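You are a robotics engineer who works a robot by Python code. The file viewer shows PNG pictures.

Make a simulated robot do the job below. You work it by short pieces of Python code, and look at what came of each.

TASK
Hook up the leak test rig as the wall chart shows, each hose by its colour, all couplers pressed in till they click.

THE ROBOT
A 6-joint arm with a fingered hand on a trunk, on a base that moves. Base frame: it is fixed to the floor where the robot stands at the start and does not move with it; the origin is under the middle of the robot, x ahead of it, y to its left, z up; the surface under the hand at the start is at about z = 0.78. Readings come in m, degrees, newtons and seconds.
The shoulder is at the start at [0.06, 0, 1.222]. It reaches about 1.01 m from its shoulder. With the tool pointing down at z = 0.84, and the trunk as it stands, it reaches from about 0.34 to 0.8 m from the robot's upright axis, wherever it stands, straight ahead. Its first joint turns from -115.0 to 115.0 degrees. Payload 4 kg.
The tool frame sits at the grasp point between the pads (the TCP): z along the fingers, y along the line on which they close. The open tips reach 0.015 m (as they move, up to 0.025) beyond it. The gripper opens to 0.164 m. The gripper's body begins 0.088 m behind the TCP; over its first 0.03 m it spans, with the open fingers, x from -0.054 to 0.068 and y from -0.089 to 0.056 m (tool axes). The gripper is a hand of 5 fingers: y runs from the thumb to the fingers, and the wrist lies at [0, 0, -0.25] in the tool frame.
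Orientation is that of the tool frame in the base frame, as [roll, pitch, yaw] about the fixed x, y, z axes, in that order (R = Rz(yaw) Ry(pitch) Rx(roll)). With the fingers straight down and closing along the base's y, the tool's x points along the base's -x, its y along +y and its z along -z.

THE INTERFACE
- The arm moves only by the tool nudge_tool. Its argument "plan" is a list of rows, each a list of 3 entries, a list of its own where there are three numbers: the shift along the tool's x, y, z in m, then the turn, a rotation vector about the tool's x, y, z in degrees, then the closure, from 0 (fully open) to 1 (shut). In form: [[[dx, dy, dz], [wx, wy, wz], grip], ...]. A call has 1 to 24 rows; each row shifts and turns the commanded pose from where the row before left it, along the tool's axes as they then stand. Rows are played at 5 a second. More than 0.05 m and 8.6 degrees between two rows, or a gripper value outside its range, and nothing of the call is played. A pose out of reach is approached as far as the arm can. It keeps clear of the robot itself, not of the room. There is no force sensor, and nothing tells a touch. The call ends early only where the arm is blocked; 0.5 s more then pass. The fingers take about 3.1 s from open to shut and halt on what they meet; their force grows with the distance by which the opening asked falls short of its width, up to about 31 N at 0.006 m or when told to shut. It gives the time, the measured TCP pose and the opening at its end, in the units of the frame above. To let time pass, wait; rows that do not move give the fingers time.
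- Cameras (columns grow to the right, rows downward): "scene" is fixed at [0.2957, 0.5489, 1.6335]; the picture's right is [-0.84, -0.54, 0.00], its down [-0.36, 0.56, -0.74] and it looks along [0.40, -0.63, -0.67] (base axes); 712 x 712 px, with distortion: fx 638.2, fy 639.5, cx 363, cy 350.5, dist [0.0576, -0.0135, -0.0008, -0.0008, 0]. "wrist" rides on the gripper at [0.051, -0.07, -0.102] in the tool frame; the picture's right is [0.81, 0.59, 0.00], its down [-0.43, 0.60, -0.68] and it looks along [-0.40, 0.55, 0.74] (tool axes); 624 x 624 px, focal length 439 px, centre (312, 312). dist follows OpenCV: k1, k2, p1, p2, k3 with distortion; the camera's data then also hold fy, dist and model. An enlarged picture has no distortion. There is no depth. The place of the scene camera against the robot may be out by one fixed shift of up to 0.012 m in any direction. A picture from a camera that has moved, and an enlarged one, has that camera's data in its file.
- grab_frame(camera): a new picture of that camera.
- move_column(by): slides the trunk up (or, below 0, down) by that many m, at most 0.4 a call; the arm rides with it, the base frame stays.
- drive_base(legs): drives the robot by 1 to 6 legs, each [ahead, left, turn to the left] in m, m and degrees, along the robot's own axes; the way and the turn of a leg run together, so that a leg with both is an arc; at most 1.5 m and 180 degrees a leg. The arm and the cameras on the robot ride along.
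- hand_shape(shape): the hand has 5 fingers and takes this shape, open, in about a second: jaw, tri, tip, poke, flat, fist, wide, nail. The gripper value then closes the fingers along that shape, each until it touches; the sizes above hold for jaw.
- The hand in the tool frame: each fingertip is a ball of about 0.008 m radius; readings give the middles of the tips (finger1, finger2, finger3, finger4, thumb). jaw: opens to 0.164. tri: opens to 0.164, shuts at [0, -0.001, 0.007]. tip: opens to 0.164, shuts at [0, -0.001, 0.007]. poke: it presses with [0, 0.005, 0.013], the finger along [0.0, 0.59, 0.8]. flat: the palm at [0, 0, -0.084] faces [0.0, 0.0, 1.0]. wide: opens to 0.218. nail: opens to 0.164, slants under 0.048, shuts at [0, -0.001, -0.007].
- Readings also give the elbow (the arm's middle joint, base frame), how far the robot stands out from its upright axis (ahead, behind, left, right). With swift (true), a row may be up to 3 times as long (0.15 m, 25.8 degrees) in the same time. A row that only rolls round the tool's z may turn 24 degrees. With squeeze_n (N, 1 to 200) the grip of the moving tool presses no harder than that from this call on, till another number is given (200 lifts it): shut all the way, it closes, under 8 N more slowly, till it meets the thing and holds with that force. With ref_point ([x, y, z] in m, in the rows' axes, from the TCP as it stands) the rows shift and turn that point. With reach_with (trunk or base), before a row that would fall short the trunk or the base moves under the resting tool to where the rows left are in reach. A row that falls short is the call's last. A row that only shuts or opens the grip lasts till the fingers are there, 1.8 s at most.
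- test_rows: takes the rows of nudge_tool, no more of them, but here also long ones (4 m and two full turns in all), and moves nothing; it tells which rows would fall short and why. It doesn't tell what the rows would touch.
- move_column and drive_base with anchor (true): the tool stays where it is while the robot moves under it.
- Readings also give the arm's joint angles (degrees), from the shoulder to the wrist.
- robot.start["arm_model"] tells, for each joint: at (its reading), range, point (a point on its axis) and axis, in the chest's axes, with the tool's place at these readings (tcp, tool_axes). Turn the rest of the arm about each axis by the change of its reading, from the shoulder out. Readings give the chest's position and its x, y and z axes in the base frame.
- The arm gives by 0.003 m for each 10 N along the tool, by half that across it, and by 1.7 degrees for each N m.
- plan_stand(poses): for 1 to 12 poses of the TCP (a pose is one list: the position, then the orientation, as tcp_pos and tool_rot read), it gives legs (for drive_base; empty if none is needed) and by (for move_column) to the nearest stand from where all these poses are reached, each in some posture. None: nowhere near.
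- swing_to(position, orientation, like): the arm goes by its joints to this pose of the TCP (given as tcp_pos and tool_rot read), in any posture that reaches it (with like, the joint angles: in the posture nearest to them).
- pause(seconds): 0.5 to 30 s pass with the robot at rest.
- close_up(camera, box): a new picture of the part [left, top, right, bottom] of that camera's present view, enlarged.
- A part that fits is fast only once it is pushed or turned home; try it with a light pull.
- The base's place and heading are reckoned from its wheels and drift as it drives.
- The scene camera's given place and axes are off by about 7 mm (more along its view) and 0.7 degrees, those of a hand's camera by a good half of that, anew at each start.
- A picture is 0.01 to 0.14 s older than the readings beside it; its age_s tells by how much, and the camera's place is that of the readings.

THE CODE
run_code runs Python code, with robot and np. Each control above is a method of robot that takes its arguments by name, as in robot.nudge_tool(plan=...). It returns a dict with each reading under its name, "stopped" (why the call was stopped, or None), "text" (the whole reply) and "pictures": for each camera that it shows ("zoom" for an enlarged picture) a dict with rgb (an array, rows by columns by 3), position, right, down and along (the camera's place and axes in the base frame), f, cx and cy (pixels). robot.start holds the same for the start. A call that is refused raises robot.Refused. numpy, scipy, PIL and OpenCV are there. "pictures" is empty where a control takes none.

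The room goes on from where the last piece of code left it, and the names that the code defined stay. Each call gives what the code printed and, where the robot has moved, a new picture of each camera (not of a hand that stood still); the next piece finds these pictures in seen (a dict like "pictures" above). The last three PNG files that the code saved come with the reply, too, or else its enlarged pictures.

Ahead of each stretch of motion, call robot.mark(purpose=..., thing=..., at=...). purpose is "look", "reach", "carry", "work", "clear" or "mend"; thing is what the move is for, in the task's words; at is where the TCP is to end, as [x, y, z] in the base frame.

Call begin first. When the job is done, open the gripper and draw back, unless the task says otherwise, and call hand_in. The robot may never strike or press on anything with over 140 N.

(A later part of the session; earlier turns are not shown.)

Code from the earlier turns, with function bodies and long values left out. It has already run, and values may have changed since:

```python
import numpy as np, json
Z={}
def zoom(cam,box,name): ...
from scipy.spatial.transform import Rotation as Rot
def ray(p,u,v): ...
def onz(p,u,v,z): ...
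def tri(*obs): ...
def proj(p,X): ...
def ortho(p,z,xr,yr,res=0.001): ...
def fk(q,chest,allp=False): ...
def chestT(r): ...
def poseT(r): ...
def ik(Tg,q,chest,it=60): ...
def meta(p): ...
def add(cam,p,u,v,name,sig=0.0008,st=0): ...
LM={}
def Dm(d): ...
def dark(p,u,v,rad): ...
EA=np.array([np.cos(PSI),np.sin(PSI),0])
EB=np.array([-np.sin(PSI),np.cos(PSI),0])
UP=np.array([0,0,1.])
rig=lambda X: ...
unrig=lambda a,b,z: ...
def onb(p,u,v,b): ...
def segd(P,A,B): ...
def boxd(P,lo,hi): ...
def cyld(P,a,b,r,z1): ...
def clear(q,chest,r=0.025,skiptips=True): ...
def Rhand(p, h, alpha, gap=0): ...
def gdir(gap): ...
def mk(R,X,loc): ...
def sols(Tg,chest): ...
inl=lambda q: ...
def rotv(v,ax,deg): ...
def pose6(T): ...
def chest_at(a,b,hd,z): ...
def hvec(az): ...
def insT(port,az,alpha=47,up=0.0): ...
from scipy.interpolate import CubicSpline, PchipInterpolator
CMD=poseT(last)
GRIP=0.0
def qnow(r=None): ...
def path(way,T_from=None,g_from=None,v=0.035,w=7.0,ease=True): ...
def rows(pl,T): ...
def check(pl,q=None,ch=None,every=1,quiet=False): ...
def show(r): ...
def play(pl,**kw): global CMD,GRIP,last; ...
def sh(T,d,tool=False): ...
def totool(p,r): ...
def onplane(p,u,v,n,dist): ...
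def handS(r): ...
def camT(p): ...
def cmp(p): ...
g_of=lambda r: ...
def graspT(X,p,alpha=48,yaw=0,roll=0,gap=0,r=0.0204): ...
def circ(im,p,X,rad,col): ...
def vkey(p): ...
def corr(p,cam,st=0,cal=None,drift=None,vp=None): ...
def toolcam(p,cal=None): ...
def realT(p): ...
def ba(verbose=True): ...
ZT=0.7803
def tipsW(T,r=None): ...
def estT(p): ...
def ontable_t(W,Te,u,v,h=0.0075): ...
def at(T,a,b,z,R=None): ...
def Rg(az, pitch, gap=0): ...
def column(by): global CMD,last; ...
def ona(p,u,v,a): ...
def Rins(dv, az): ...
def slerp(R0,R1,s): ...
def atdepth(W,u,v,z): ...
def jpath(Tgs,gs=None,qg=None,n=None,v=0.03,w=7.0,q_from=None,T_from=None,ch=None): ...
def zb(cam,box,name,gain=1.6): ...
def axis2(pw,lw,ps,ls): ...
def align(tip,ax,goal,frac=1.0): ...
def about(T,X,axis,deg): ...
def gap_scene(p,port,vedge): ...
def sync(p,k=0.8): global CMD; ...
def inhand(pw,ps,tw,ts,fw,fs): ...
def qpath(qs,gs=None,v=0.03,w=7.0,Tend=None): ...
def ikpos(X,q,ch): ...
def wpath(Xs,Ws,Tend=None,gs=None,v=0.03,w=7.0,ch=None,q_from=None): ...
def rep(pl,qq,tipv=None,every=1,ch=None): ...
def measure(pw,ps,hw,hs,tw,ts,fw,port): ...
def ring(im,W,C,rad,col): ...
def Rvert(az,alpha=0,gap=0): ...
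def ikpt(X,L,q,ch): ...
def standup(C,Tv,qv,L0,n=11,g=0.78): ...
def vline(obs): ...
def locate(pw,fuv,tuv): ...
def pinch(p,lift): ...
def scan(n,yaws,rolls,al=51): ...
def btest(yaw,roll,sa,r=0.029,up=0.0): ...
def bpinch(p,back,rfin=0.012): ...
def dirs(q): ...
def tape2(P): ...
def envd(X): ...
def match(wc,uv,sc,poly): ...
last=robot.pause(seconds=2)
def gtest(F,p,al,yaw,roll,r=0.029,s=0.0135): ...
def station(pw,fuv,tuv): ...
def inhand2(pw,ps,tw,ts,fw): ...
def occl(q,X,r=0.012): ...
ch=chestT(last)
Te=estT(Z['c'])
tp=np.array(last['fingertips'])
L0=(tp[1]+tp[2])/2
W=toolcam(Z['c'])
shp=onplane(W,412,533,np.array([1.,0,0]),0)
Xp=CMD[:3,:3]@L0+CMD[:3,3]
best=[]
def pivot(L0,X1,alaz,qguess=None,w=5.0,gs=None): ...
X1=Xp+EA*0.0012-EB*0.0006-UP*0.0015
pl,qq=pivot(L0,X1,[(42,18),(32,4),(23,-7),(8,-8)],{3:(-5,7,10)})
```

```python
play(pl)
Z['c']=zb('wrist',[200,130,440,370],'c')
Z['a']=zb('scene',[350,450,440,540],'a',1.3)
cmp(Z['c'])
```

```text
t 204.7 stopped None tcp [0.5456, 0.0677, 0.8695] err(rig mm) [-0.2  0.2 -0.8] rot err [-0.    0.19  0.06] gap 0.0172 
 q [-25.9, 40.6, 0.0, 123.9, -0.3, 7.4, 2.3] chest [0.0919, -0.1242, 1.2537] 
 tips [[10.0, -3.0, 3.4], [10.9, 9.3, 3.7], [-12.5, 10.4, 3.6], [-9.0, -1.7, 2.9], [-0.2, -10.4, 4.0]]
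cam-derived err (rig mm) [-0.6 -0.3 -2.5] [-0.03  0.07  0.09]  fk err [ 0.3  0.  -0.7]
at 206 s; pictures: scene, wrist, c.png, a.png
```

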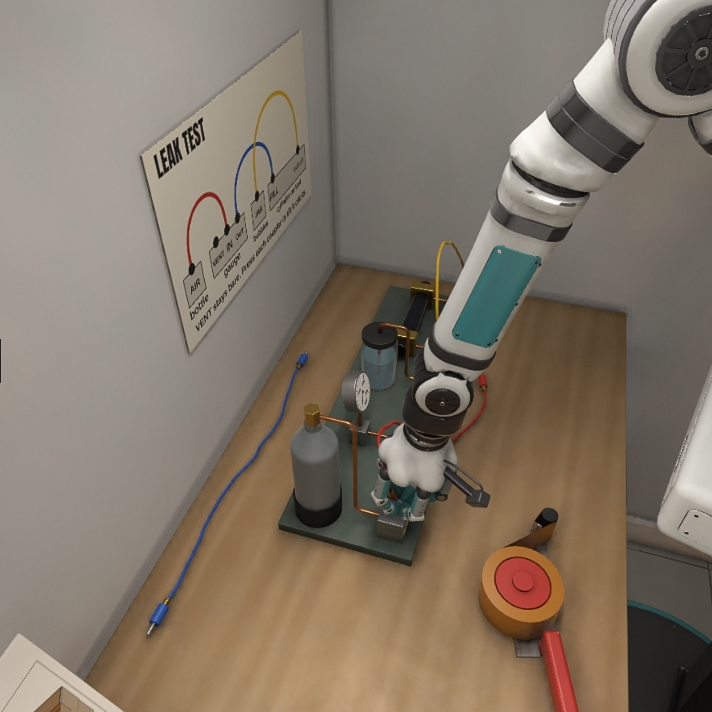

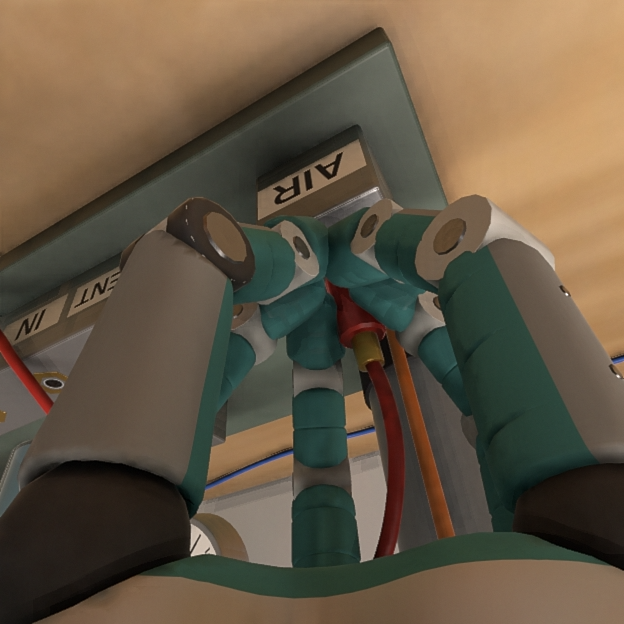

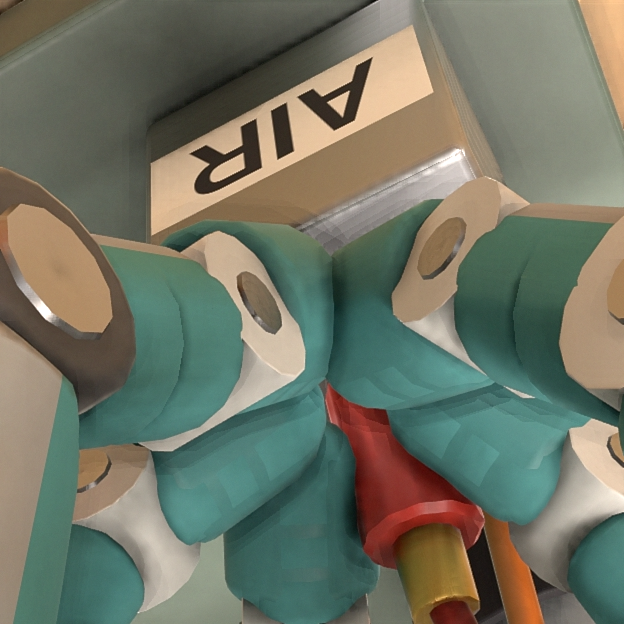

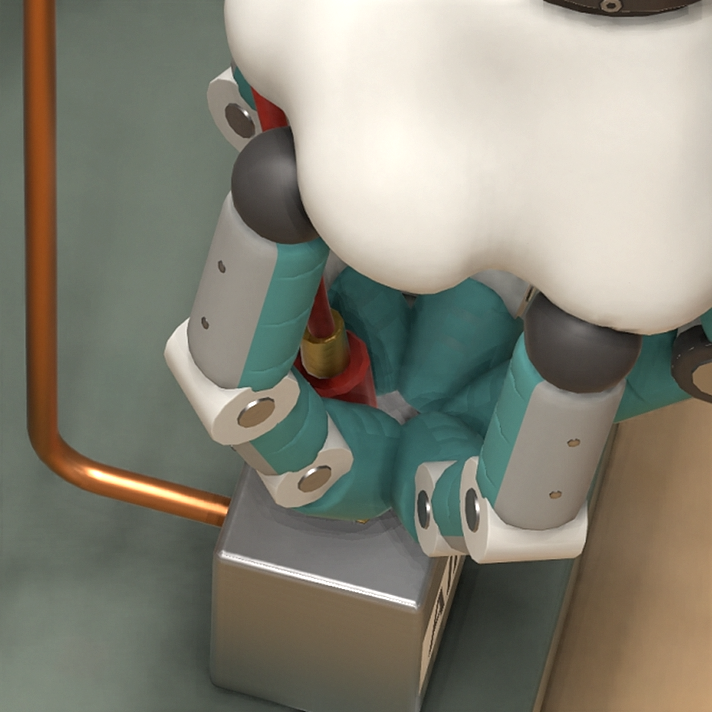

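```python
za=corr(Z['a'],'scene'); zw=corr(Z['c'],'wrist')
P1,e=tri((za,321,322),(zw,446,607)); P2,e2=tri((za,327,366),(zw,423,535)); print(rig(P1),e,rig(P2),e2,rig(P1-LM['AIR'])*1000,rig(P2-LM['AIR'])*1000)
print(np.round(tipsW(estT(Z['c'])),4))
```

```text
[ 0.5629 -0.0845  0.8877] [0.0006, 0.0006] [ 0.5613 -0.0844  0.8768] [0.0004, 0.0004] [ 6.4854  1.1023 44.7818] [ 4.94    1.1974 33.8689]
[[ 0.5389 -0.0773  0.8649]
 [ 0.5509 -0.0747  0.8663]
 [ 0.5552 -0.0978  0.8665]
 [ 0.5427 -0.096   0.8656]
 [ 0.5331 -0.0884  0.8633]]
at 206 s; pictures: none, as the robot has not moved
```

```python
Rv=CMD[:3,:3].copy(); L1=np.array([0,0,0.0065]); G1=g_of(0.029)
Cc=LM['AIR']+UP*0.0435+EA*0.001+EB*0.0003
Tv=mk(Rv,Cc,L1); print(rig(Tv[:3,3]))
Tb=sh(CMD,-EA*0.002)
Tmid=Tv.copy(); Tmid[:3,3]=(Tv[:3,3]*0.8+Tb[:3,3]*0.2); Tmid[2,3]=Tb[2,3]*0.6+Tv[2,3]*0.4
pl=[(sh(CMD,-EA*0.001),g_of(0.017)),(Tb,g_of(0.023)),(Tb,G1)]+path([(Tmid,G1),(Tv,G1)],T_from=Tb,g_from=G1,v=0.008)
q,w_=check(pl,every=2)
play(pl)
Z['c']=zb('wrist',[200,130,440,370],'c')
Z['a']=zb('scene',[350,450,440,540],'a',1.3)
cmp(Z['c'])
```

```text
[ 0.5565 -0.0854  0.8929]
0 [ 0.542 -0.087  0.87 ] [-26  40 124  -2   7   4]   (0.027, 'pipe', 'f')
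2 [ 0.541 -0.087  0.87 ] [-26  40 124  -2   7   4]   (0.027, 'pipe', 'f')
4 [ 0.551 -0.086  0.876] [-26  40 123  -1   9   3]   (0.019, 'pipe', 'f')
6 [ 0.556 -0.085  0.889] [-26  38 123  -1  11   3]   (0.015, 'pipe', 'palm')
7 [ 0.556 -0.085  0.893] [-26  38 123  -1  11   3]   (0.014, 'pipe', 'palm')
t 210.1 stopped None tcp [0.5601, 0.0724, 0.8917] err(rig mm) [ 1.7 -0.6 -1.2] rot err [-0.    0.19  0.06] gap 0.042 
 q [-25.8, 38.0, 0.0, 122.7, 0.0, 11.1, 1.9] chest [0.0921, -0.1241, 1.2537] 
 tips [[26.6, -8.9, 7.3], [16.9, 23.6, 7.0], [-17.5, 22.6, 7.4], [-27.0, -9.0, 7.7], [0.1, -29.3, 5.7]]
cam-derived err (rig mm) [-0.3 -0.1 -2.1] [-0.13  0.07  0.12]  fk err [ 0.9  0.5 -1.2]
at 211 s; pictures: scene, wrist, c.png, a.png
```

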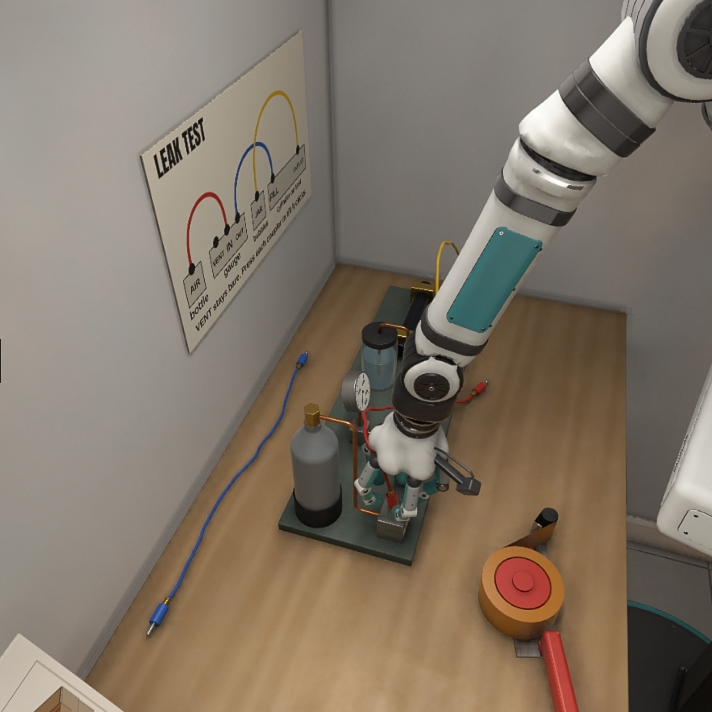

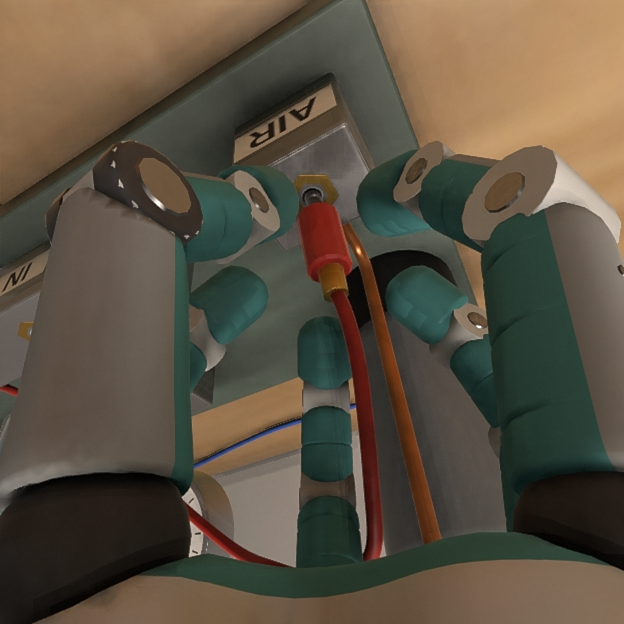

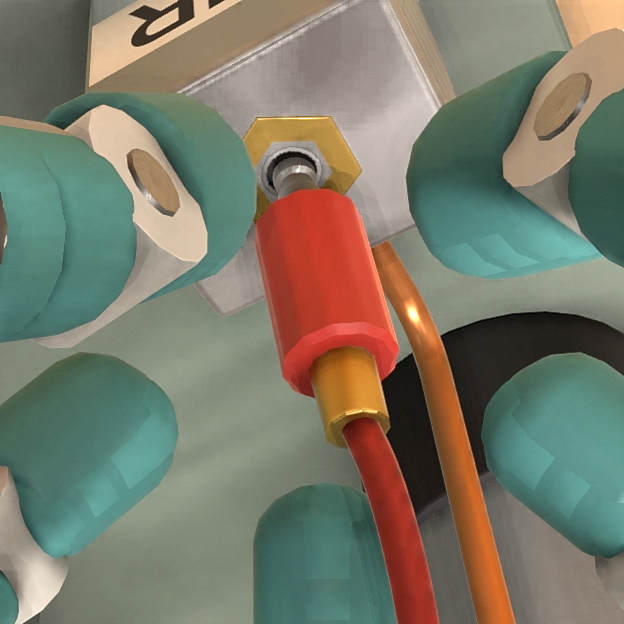

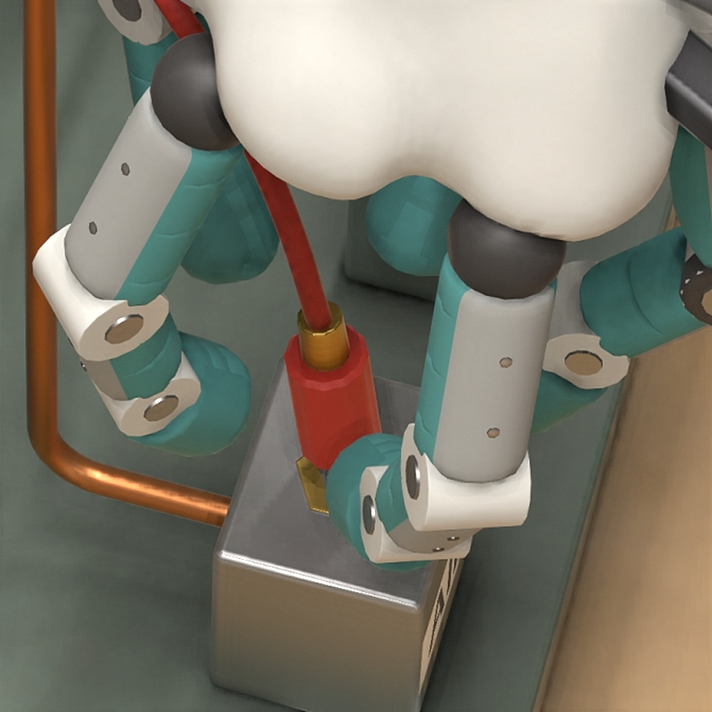

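```python
za=corr(Z['a'],'scene'); zw=corr(Z['c'],'wrist')
P1,e=tri((za,321,317),(zw,358,427)); P2,e2=tri((za,326,357),(zw,341,360)); print(rig(P1),e,rig(P2),e2,rig(P1-LM['AIR'])*1000,rig(P2-LM['AIR'])*1000)
Ti=np.linalg.inv(realT(Z['c'])); print('in tool',Ti[:3,:3]@P1+Ti[:3,3],Ti[:3,:3]@P2+Ti[:3,3])
print(np.round(tipsW(estT(Z['c'])),4))
```

```text
[ 0.5631 -0.085   0.8898] [0.0002, 0.0002] [ 0.5618 -0.0852  0.8783] [0.0004, 0.0004] [ 6.6712  0.6333 46.8775] [ 5.4637  0.4025 35.4125]
in tool [-0.0004  0.0067  0.0019] [-0.0005  0.0039  0.0131]
[[ 0.5457 -0.0603  0.8828]
 [ 0.5788 -0.0655  0.8877]
 [ 0.5826 -0.0997  0.887 ]
 [ 0.553  -0.1134  0.8823]
 [ 0.5291 -0.0894  0.8815]]
at 211 s; pictures: none, as the robot has not moved
```

```python
Tc=sh(CMD,UP*0.002)
play([(Tc,0.85),(Tc,0.93),(Tc,1.0)],squeeze_n=30)
pl=[(sh(Tc,-UP*d),1.0) for d in (0.002,0.005,0.008,0.011,0.014,0.016)]
play(pl)
Z['c']=zb('wrist',[200,130,440,370],'c')
Z['a']=zb('scene',[360,470,430,540],'a',1.3)
cmp(Z['c'])
```

```text
t 215.6 stopped None tcp [0.5581, 0.0739, 0.8921] err(rig mm) [ 0.2  1.4 -2.8] rot err [0.3  0.28 0.17] gap 0.0151 
 q [-25.8, 37.8, 0.0, 122.7, 0.0, 11.7, 2.0] chest [0.0919, -0.1243, 1.2537] 
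 tips [[8.8, -3.5, 3.9], [5.6, 7.9, 2.3], [-4.9, 7.2, 2.1], [-9.6, -3.0, 4.0], [-0.1, -9.0, 3.2]]
t 217.3 stopped None tcp [0.558, 0.0729, 0.8816] err(rig mm) [-0.2  0.4  2.7] rot err [0.2  0.38 0.19] gap 0.0153 
 q [-25.7, 39.6, 0.0, 122.1, 0.3, 10.5, 1.6] chest [0.0905, -0.1253, 1.2536] 
 tips [[9.8, -3.3, 3.9], [5.6, 7.9, 2.3], [-4.9, 7.2, 2.1], [-9.6, -3.0, 4.0], [-0.1, -9.0, 3.2]]
cam-derived err (rig mm) [-0.1  1.9  3.3] [0.07 0.14 0.14]  fk err [-1.7 -0.9  3. ]
at 217 s; pictures: scene, wrist, c.png, a.png
```

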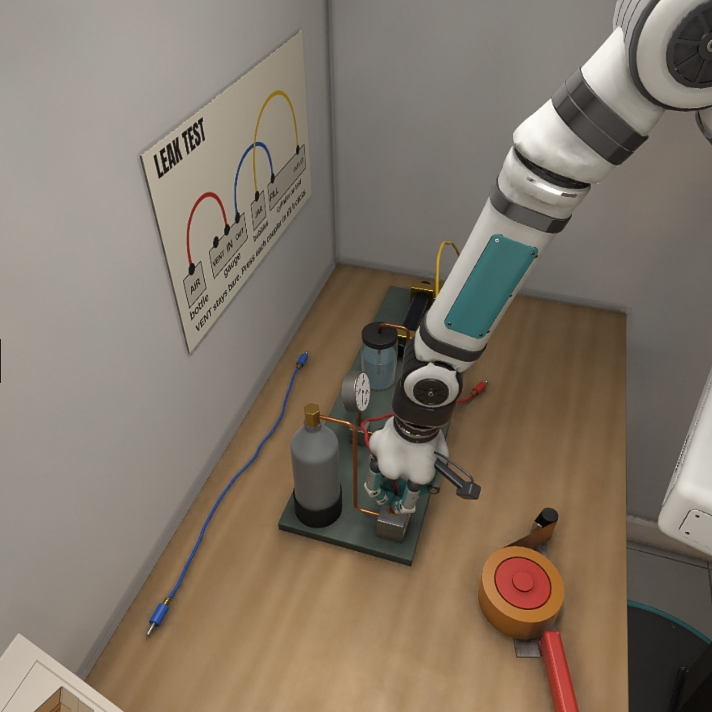

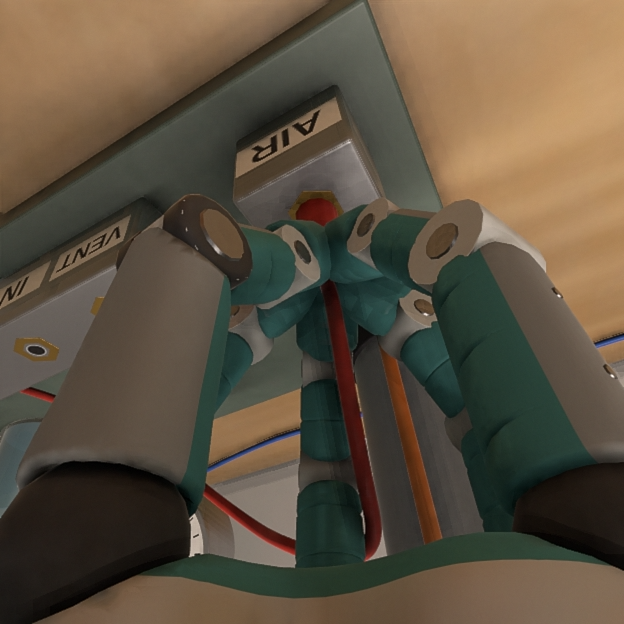

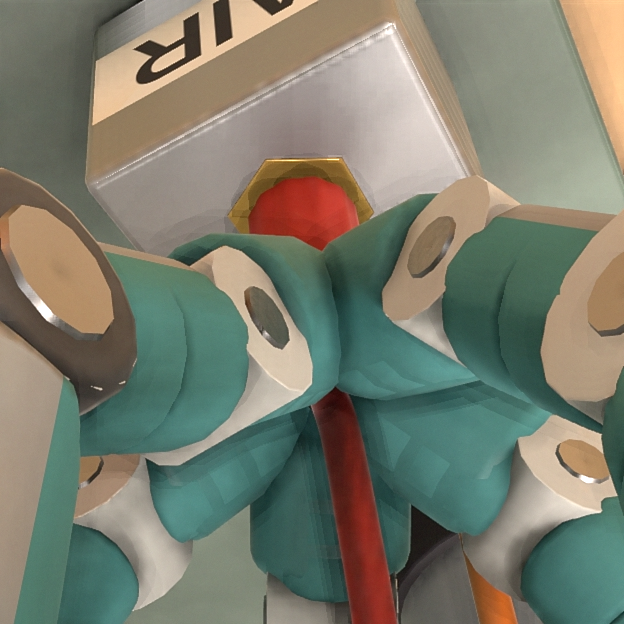

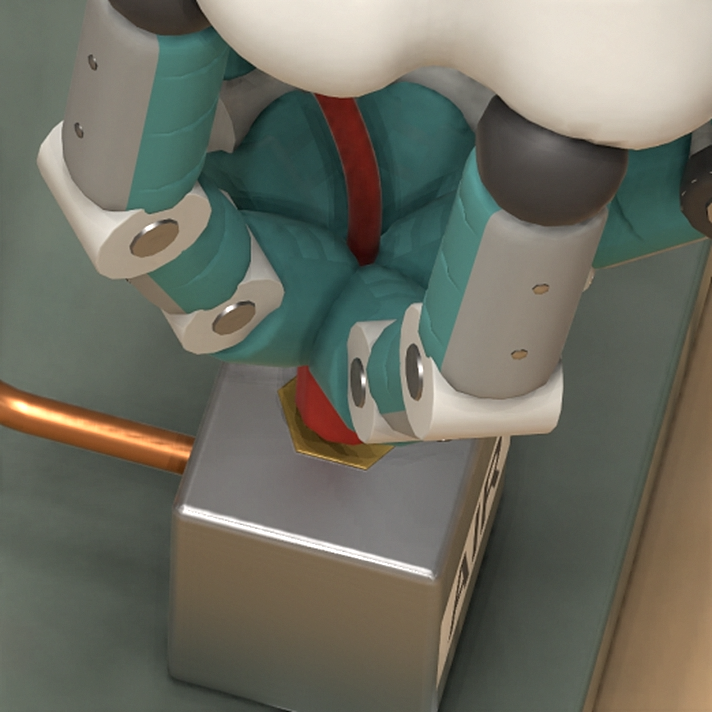

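```python
print(gap_scene(Z['a'],'AIR',444))
zw=corr(Z['c'],'wrist'); H=onz(zw,302,214,LM['AIR'][2]); print(rig(H))
for h in (0,0.001,0.002,0.004):
    print(h,min(proj(zw,H+UP*h+0.0075*np.array([np.cos(a),np.sin(a),0]))[1] for a in np.linspace(0,6.283,60)))
Z['d']=zb('wrist',[280,180,350,250],'d',1.5)
Z['e']=zb('scene',[380,495,410,525],'e',1.6)
```

```text
(np.float64(1.8116054695317958), array([346.2108, 406.9753]))
[ 0.5579 -0.0843  0.8429]
0 168.84845670639794
0.001 173.01601606174626
0.002 177.21857602672418
0.004 185.73047640663566
at 217 s; pictures: d.png, e.png
```

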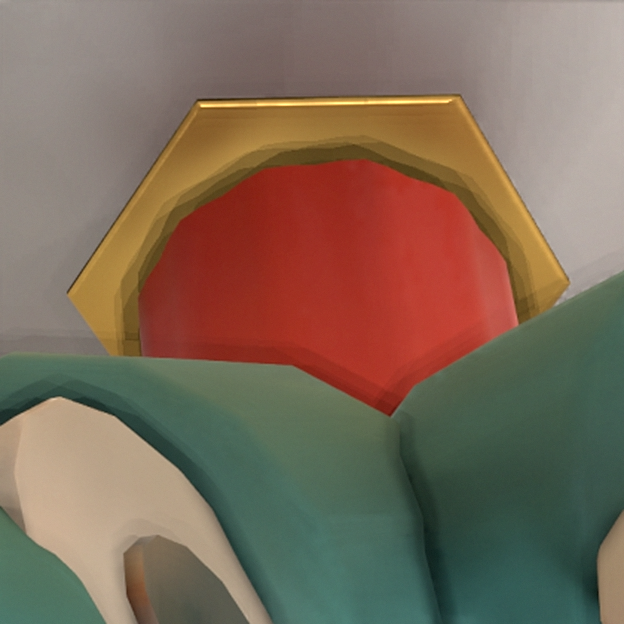

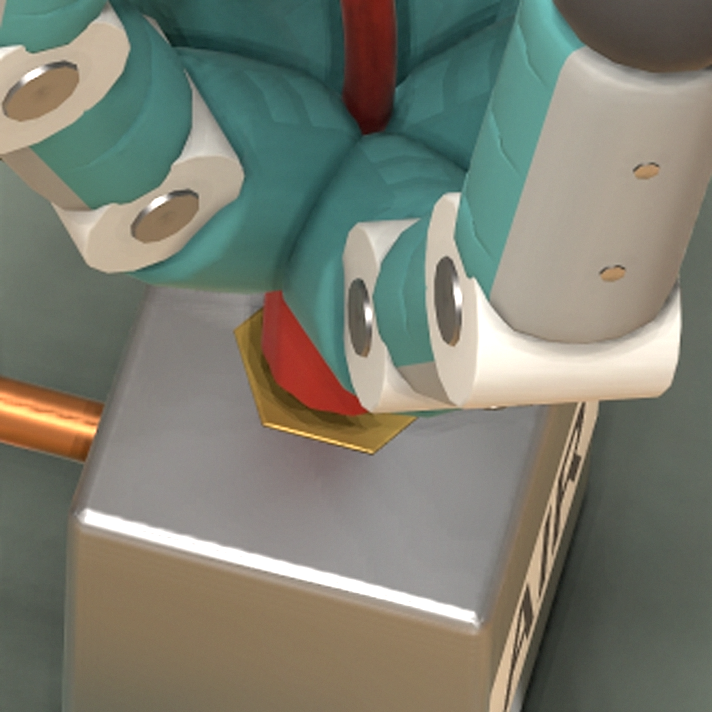

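```python
Tc=CMD.copy()
play([(sh(Tc,-UP*d),1.0) for d in (0.002,0.004,0.0055)])
Z['d']=zb('wrist',[280,180,350,250],'d',1.5)
Z['e']=zb('scene',[380,495,410,525],'e',1.6)
cmp(Z['d'])
```

```text
t 218.1 stopped None tcp [0.5582, 0.0733, 0.8797] err(rig mm) [0.1 0.8 6.3] rot err [0.2  0.38 0.19] gap 0.0154 
 q [-25.7, 40.1, 0.0, 121.7, 0.3, 10.3, 1.6] chest [0.0889, -0.1249, 1.2538] 
 tips [[9.8, -3.3, 3.9], [5.6, 7.9, 2.3], [-4.9, 7.2, 2.1], [-9.6, -3.0, 4.0], [-0.1, -9.0, 3.2]]
cam-derived err (rig mm) [-0.3  1.   5.2] [0.13 0.2  0.25]  fk err [-0.9  0.3  6.7]
at 218 s; pictures: scene, wrist, d.png, e.png
```

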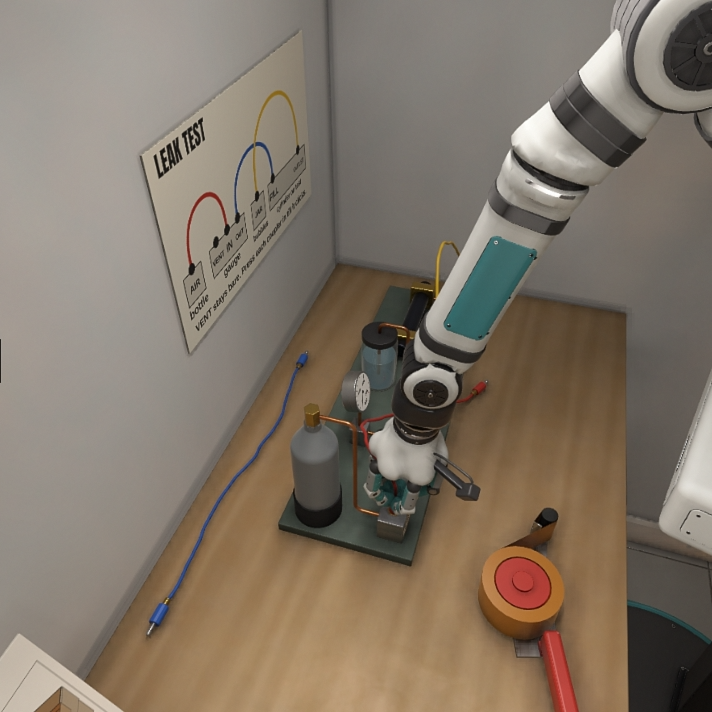

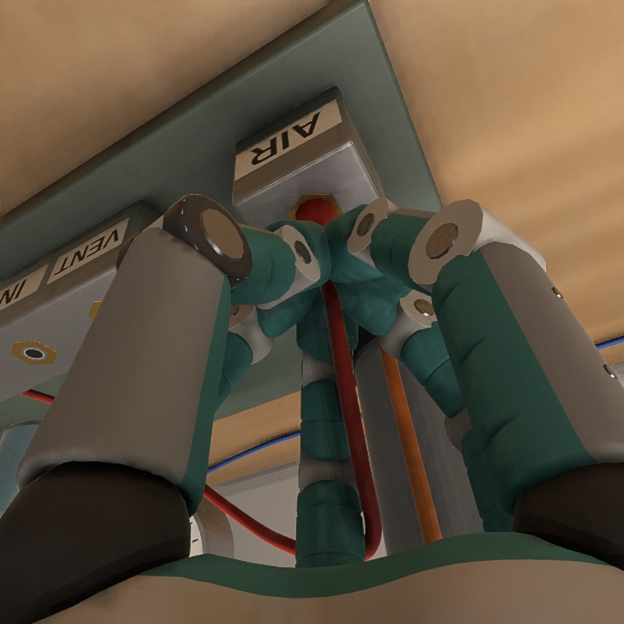

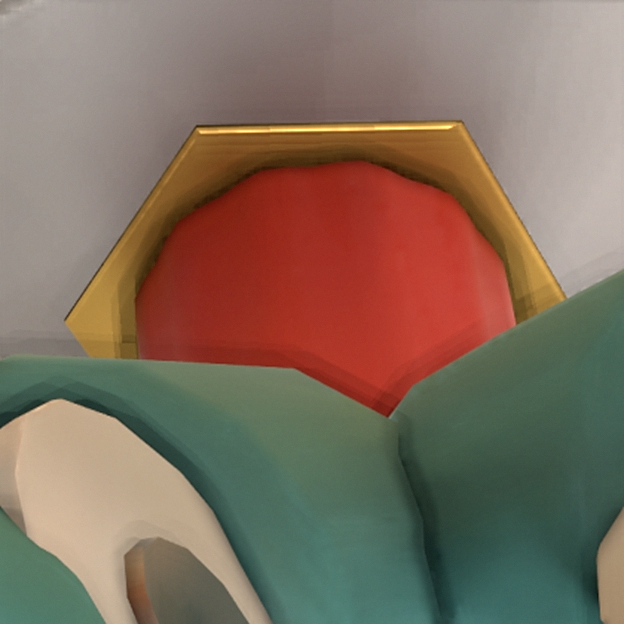

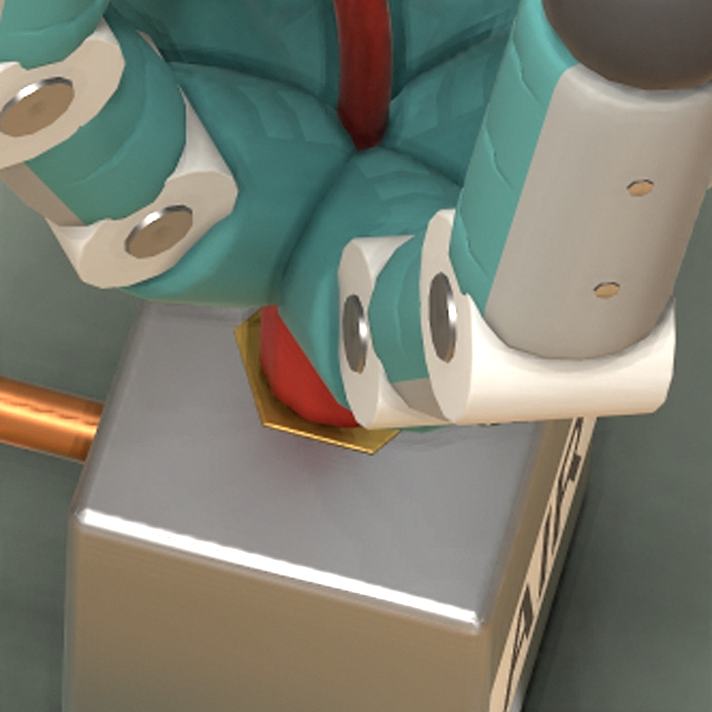

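```python
print(gap_scene(Z['e'],'AIR',428))
Tc=CMD.copy()
play([(sh(Tc,UP*d),1.0) for d in (0.004,0.008,0.0105,0.012)])
Z['d']=zb('wrist',[280,180,350,250],'d',1.5)
Z['e']=zb('scene',[380,495,410,525],'e',1.6)
cmp(Z['d'])
```

```text
(np.float64(-0.42843503638207775), array([341.371 , 355.7882]))
t 219.0 stopped None tcp [0.5583, 0.0733, 0.8802] err(rig mm) [ 0.2  0.7 -5.2] rot err [0.3  0.28 0.17] gap 0.0151 
 q [-25.7, 39.6, 0.0, 122.1, 0.5, 10.5, 1.3] chest [0.0915, -0.1249, 1.2538] 
 tips [[9.8, -3.3, 3.9], [5.6, 7.9, 2.3], [-4.9, 7.2, 2.1], [-9.6, -3.0, 4.0], [-0.8, -9.9, 3.9]]
cam-derived err (rig mm) [-1.   0.4 -4.6] [0.23 0.07 0.16]  fk err [-1.1 -0.7 -4. ]
at 219 s; pictures: scene, wrist, d.png, e.png
```

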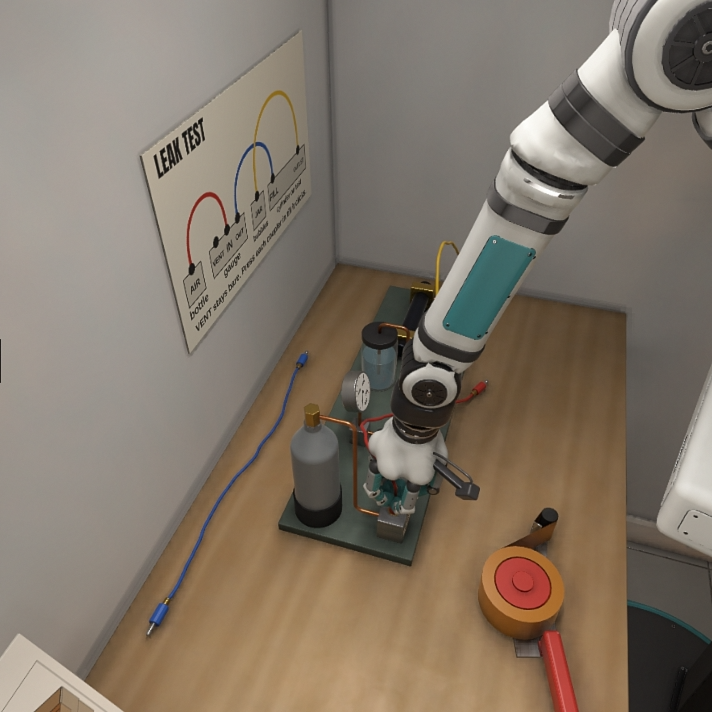

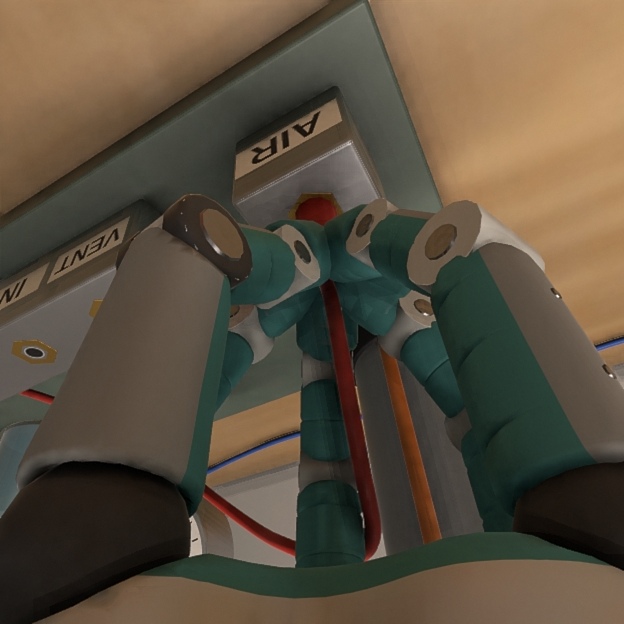

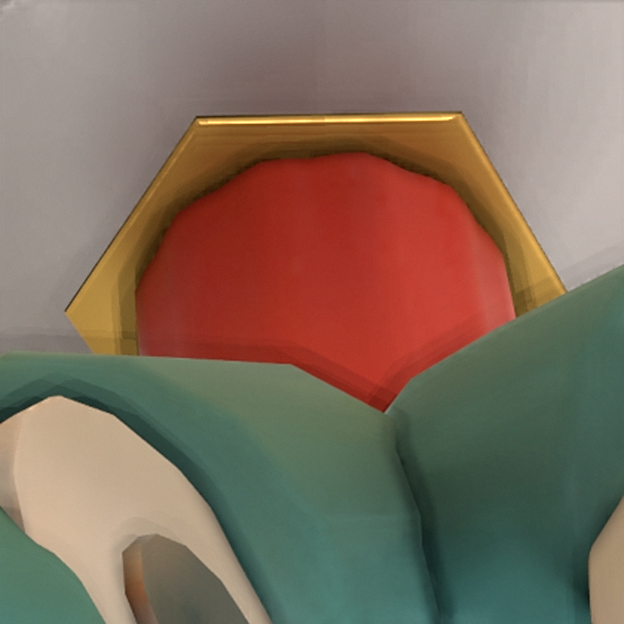

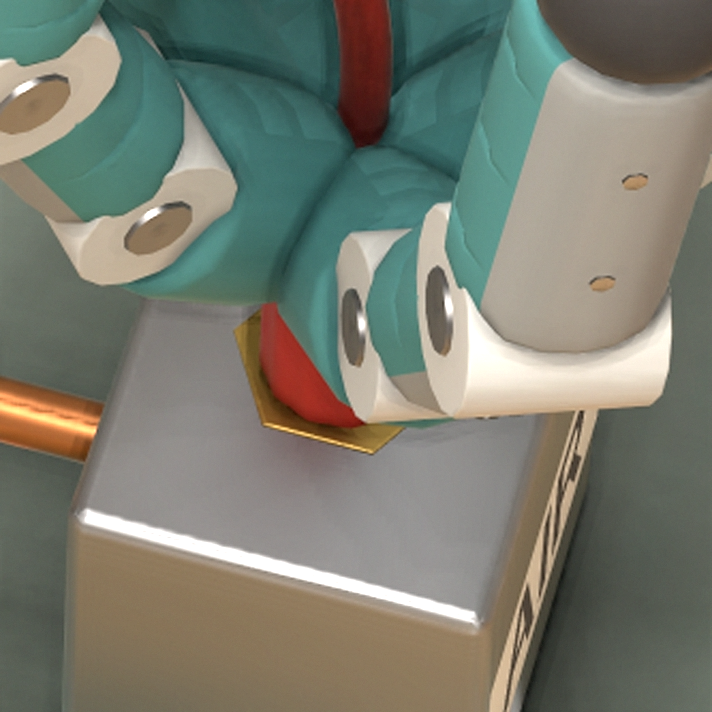

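```python
Tc=sh(CMD,-UP*0.003); G1=g_of(0.029)
Ta=sh(Tc,UP*0.022-EA*0.006); Tb=at(Tc,0.50,-0.09,0.945); Td=at(Tc,0.465,-0.14,1.0,Rvert(-40,0)); 
robot.mark(purpose='clear',thing='red coupler in AIR',at=np.round(Td[:3,3],3).tolist())
pl=[(Tc,0.93),(Tc,0.83),(Tc,G1)]+path([(Ta,G1),(Tb,G1),(Td,G1)],T_from=Tc,g_from=G1,v=0.025,w=7)
q,w_=check(pl,every=1)
```

```text
0 [ 0.556 -0.085  0.882] [-26  39 122  -1  10   3]   (0.014, 'pipe', 'palm')
1 [ 0.556 -0.085  0.882] [-26  39 122  -1  10   3]   (0.014, 'pipe', 'palm')
2 [ 0.556 -0.085  0.882] [-26  39 122  -1  10   3]   (0.014, 'pipe', 'palm')
3 [ 0.554 -0.085  0.894] [-26  37 123  -1  11   3]   (0.017, 'pipe', 'palm')
4 [ 0.544 -0.085  0.913] [-26  34 126  -1  12   3]   (0.024, 'pipe', 'f')
5 [ 0.524 -0.086  0.928] [-27  30 130  -2  12   4]   (0.041, 'pipe', 'f')
6 [ 0.504 -0.088  0.941] [-27  26 134  -2  12   5]   (0.059, 'pipe', 'f')
7 [ 0.494 -0.094  0.953] [-26  23 135   0  15  -2]   (0.066, 'pipe', 'f')
8 [ 0.486 -0.102  0.965] [-25  21 136   1  18 -11]   (0.071, 'pipe', 'f')
9 [ 0.479 -0.111  0.976] [-24  19 136   2  21 -19]   (0.077, 'pipe', 'f')
10 [ 0.472 -0.121  0.986] [-22  17 137   1  24 -26]   (0.085, 'pipe', 'f')
11 [ 0.467 -0.133  0.996] [-20  15 137   1  27 -33]   (0.092, 'pipe', 'f')
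12 [ 0.465 -0.14   1.   ] [-20  15 136   0  29 -36]   (0.096, 'pipe', 'f')
at 219 s; pictures: none, as the robot has not moved
```

```python
play(pl)
Z['a']=zb('scene',[360,340,560,540],'a',1.3)
```

```text
t 223.0 stopped None tcp [0.4882, -0.0032, 0.9979] err(rig mm) [ 3.1  1.3 -2.1] rot err [ 0.   -0.2   0.03] gap 0.0427 
 q [-19.7, 15.0, 0.0, 136.3, -0.2, 28.5, -35.9] chest [0.0905, -0.1241, 1.255] 
 tips [[27.9, -8.9, 6.4], [17.4, 24.6, 6.1], [-17.4, 22.7, 6.8], [-28.7, -9.4, 6.1], [0.1, -29.3, 6.3]]
at 223 s; pictures: scene, wrist, a.png
```

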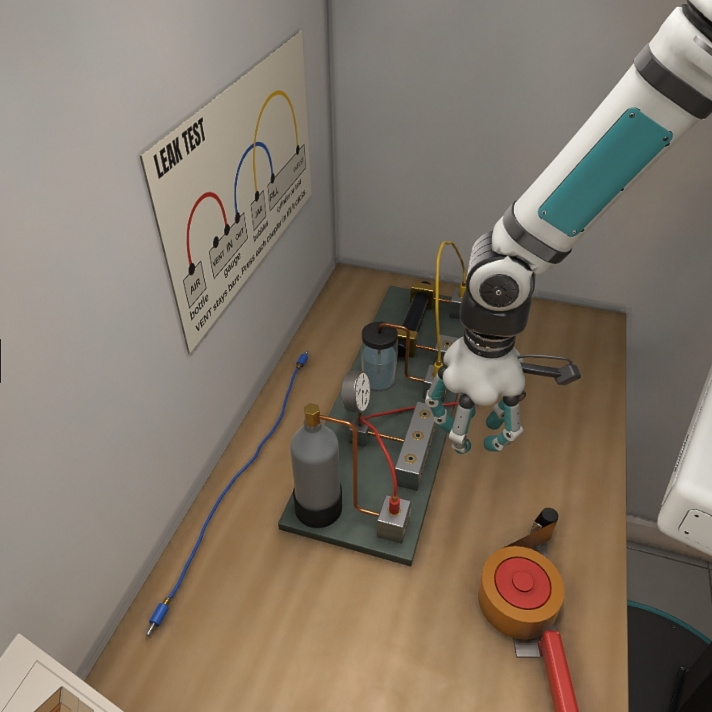

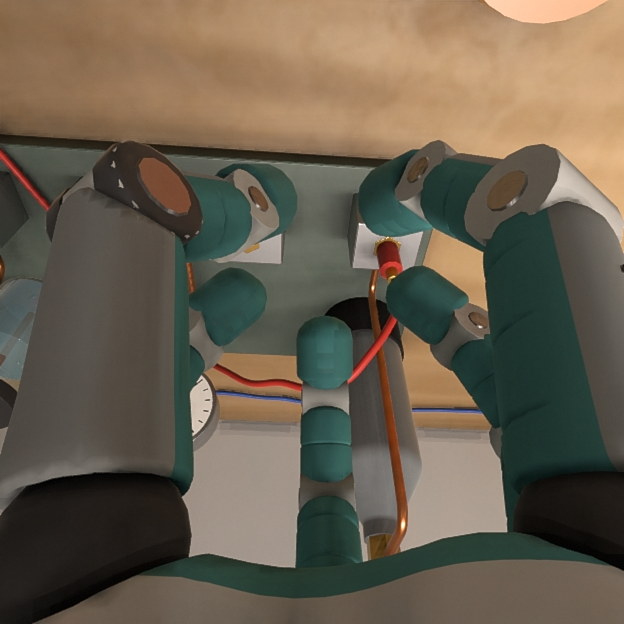

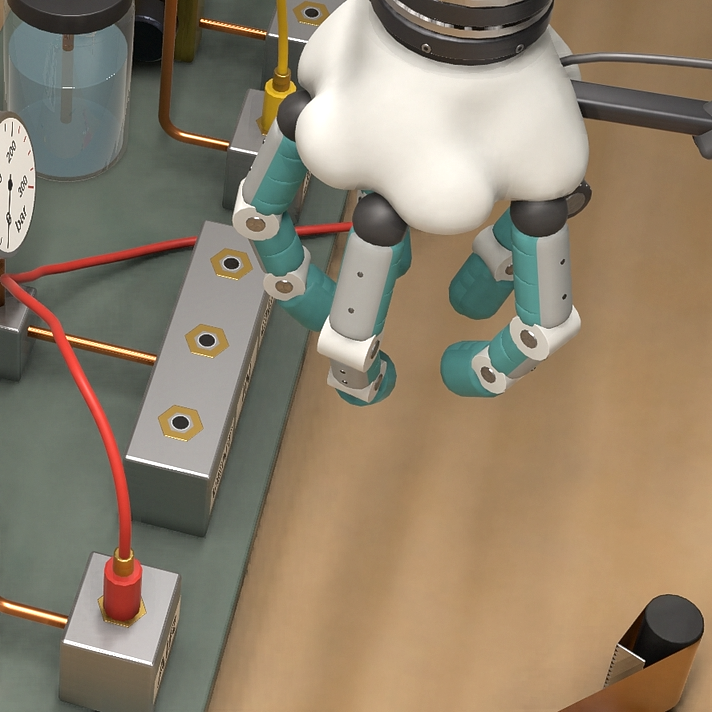

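```python
sync(seen['wrist'],0.5)
sc=corr(seen['scene'],'scene'); h=ZT+0.0075
Fb=onz(sc,472,395.5,h); Tb_=onz(sc,489.5,379,h); print(rig(Fb),rig(Tb_),np.linalg.norm(Fb-Tb_))
za=corr(Z['a'],'scene')
for uv,z in [((350,227),0.79),((350,227),0.80),((300,230),0.80),((195,241),0.80),((195,241),0.82),((100,255),0.83)]: print(uv,np.round(rig(onz(za,*uv,z)),3))
pb=Tb_-Fb; pb/=np.linalg.norm(pb); print(np.degrees(np.arctan2(pb@EA,-pb@EB)))
ch=chestT(last)
for al,yaw,roll in [(51,0,0),(55,0,0),(51,10,0),(51,15,0)]: gtest(Fb,pb,al,yaw,roll)
```

```text
[ 0.4897 -0.4077  0.7878] [ 0.4652 -0.4615  0.7878] 0.059064698596049396
(350, 227) [ 0.511 -0.377  0.79 ]
(350, 227) [ 0.51  -0.368  0.8  ]
(300, 230) [ 0.534 -0.358  0.8  ]
(195, 241) [ 0.583 -0.335  0.8  ]
(195, 241) [ 0.579 -0.316  0.82 ]
(100, 255) [ 0.62  -0.284  0.83 ]
-24.479787856406166
51 0 0 [  0.  62. 106. -68.  42. -18.] {'blocks': (-0.0081, 10), 'board': (-0.0065, 9), 'yellow': (-0.0054, 20)} table [-0.0016  0.005   0.0188  0.0549  0.0483  0.1082  0.1224] (-0.006, 'board', 'f')
51 0 0 [  0.  62. 106. 112. -42. 162.] {'blocks': (-0.0081, 10), 'board': (-0.0065, 9), 'yellow': (-0.0054, 20)} table [-0.0016  0.005   0.0188  0.0549  0.0483  0.1082  0.1224] (-0.006, 'board', 'f')
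55 0 0 [  2.  60. 107. -67.  38. -20.] {'blocks': (-0.0074, 10), 'board': (-0.0062, 9), 'yellow': (-0.0032, 20)} table [-0.0017  0.0064  0.0221  0.0591  0.0515  0.1134  0.1291] (-0.006, 'board', 'f')
55 0 0 [  2.  60. 107. 113. -38. 160.] {'blocks': (-0.0074, 10), 'board': (-0.0062, 9), 'yellow': (-0.0032, 20)} table [-0.0017  0.0064  0.0221  0.0591  0.0515  0.1134  0.1291] (-0.006, 'board', 'f')
51 10 0 [  0.  61. 110. -81.  40. -14.] {'blocks': (-0.0021, 10), 'board': (-0.0045, 9), 'yellow': (0.003, 20)} table [-0.0016  0.005   0.0188  0.0549  0.0483  0.1082  0.1224] (-0.005, 'board', 'f')
51 10 0 [  0.  61. 110.  99. -40. 166.] {'blocks': (-0.0021, 10), 'board': (-0.0045, 9), 'yellow': (0.003, 20)} table [-0.0016  0.005   0.0188  0.0549  0.0483  0.1082  0.1224] (-0.005, 'board', 'f')
51 15 0 [  0.  60. 112. -88.  39. -12.] {'blocks': (0.0014, 10), 'board': (-0.0032, 9), 'yellow': (0.0072, 20)} table [-0.0016  0.005   0.0188  0.0549  0.0483  0.1082  0.1224] (-0.003, 'board', 'f')
51 15 0 [  0.  60. 112.  92. -39. 168.] {'blocks': (0.0014, 10), 'board': (-0.0032, 9), 'yellow': (0.0072, 20)} table [-0.0016  0.005   0.0188  0.0549  0.0483  0.1082  0.1224] (-0.003, 'board', 'f')
at 223 s; pictures: none, as the robot has not moved
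```

```python
Th=at(CMD,0.462,-0.432,0.865,Rg(-12,56))
robot.mark(purpose='reach',thing='second red hose coupler',at=np.round(unrig(0.48,-0.435,0.807),3).tolist())
Tm=at(CMD,0.445,-0.30,0.965); Tm[:3,:3]=slerp(CMD[:3,:3],Th[:3,:3],0.6)
pl=path([(Tm,G1),(Th,G1)],v=0.035,w=7); q,w_=check(pl,every=2); print(w_)
if w_[0]>0.012:
    play(pl)
    Z['b']=zb('wrist',[220,150,460,390],'b')
    Z['a']=zb('scene',[420,320,560,460],'a')
```

```text
0 [ 0.463 -0.157  0.999] [-18  15 136  -4  30 -37]   (0.104, 'pipe', 'f')
2 [ 0.451 -0.224  0.988] [-13  18 135 -19  32 -38]   (0.141, 'gauge', 'f')
4 [ 0.446 -0.286  0.97 ] [ -8  23 134 -36  32 -36]   (0.107, 'yellow', 'f')
6 [ 0.445 -0.342  0.944] [ -4  30 131 -52  32 -32]   (0.072, 'yellow', 'f')
8 [ 0.453 -0.395  0.903] [  1  40 126 -69  32 -25]   (0.047, 'yellow', 'f')
10 [ 0.462 -0.432  0.865] [  3  48 121 -81  34 -20]   (0.031, 'yellow', 'palm')
(0.031, 'yellow', 'palm')
t 225.6 stopped None tcp [0.5632, -0.2872, 0.8654] err(rig mm) [-0.8 -0.4  0.4] rot err [-0.2   0.27 -0.14] gap 0.0427 
 q [3.3, 47.8, 0.0, 121.0, -80.2, 34.0, -20.4] chest [0.092, -0.125, 1.2533] 
 tips [[27.9, -8.9, 6.4], [17.4, 24.6, 6.1], [-17.4, 22.7, 6.8], [-28.7, -9.4, 6.1], [0.1, -29.3, 6.3]]
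at 226 s; pictures: scene, wrist, b.png, a.png
```

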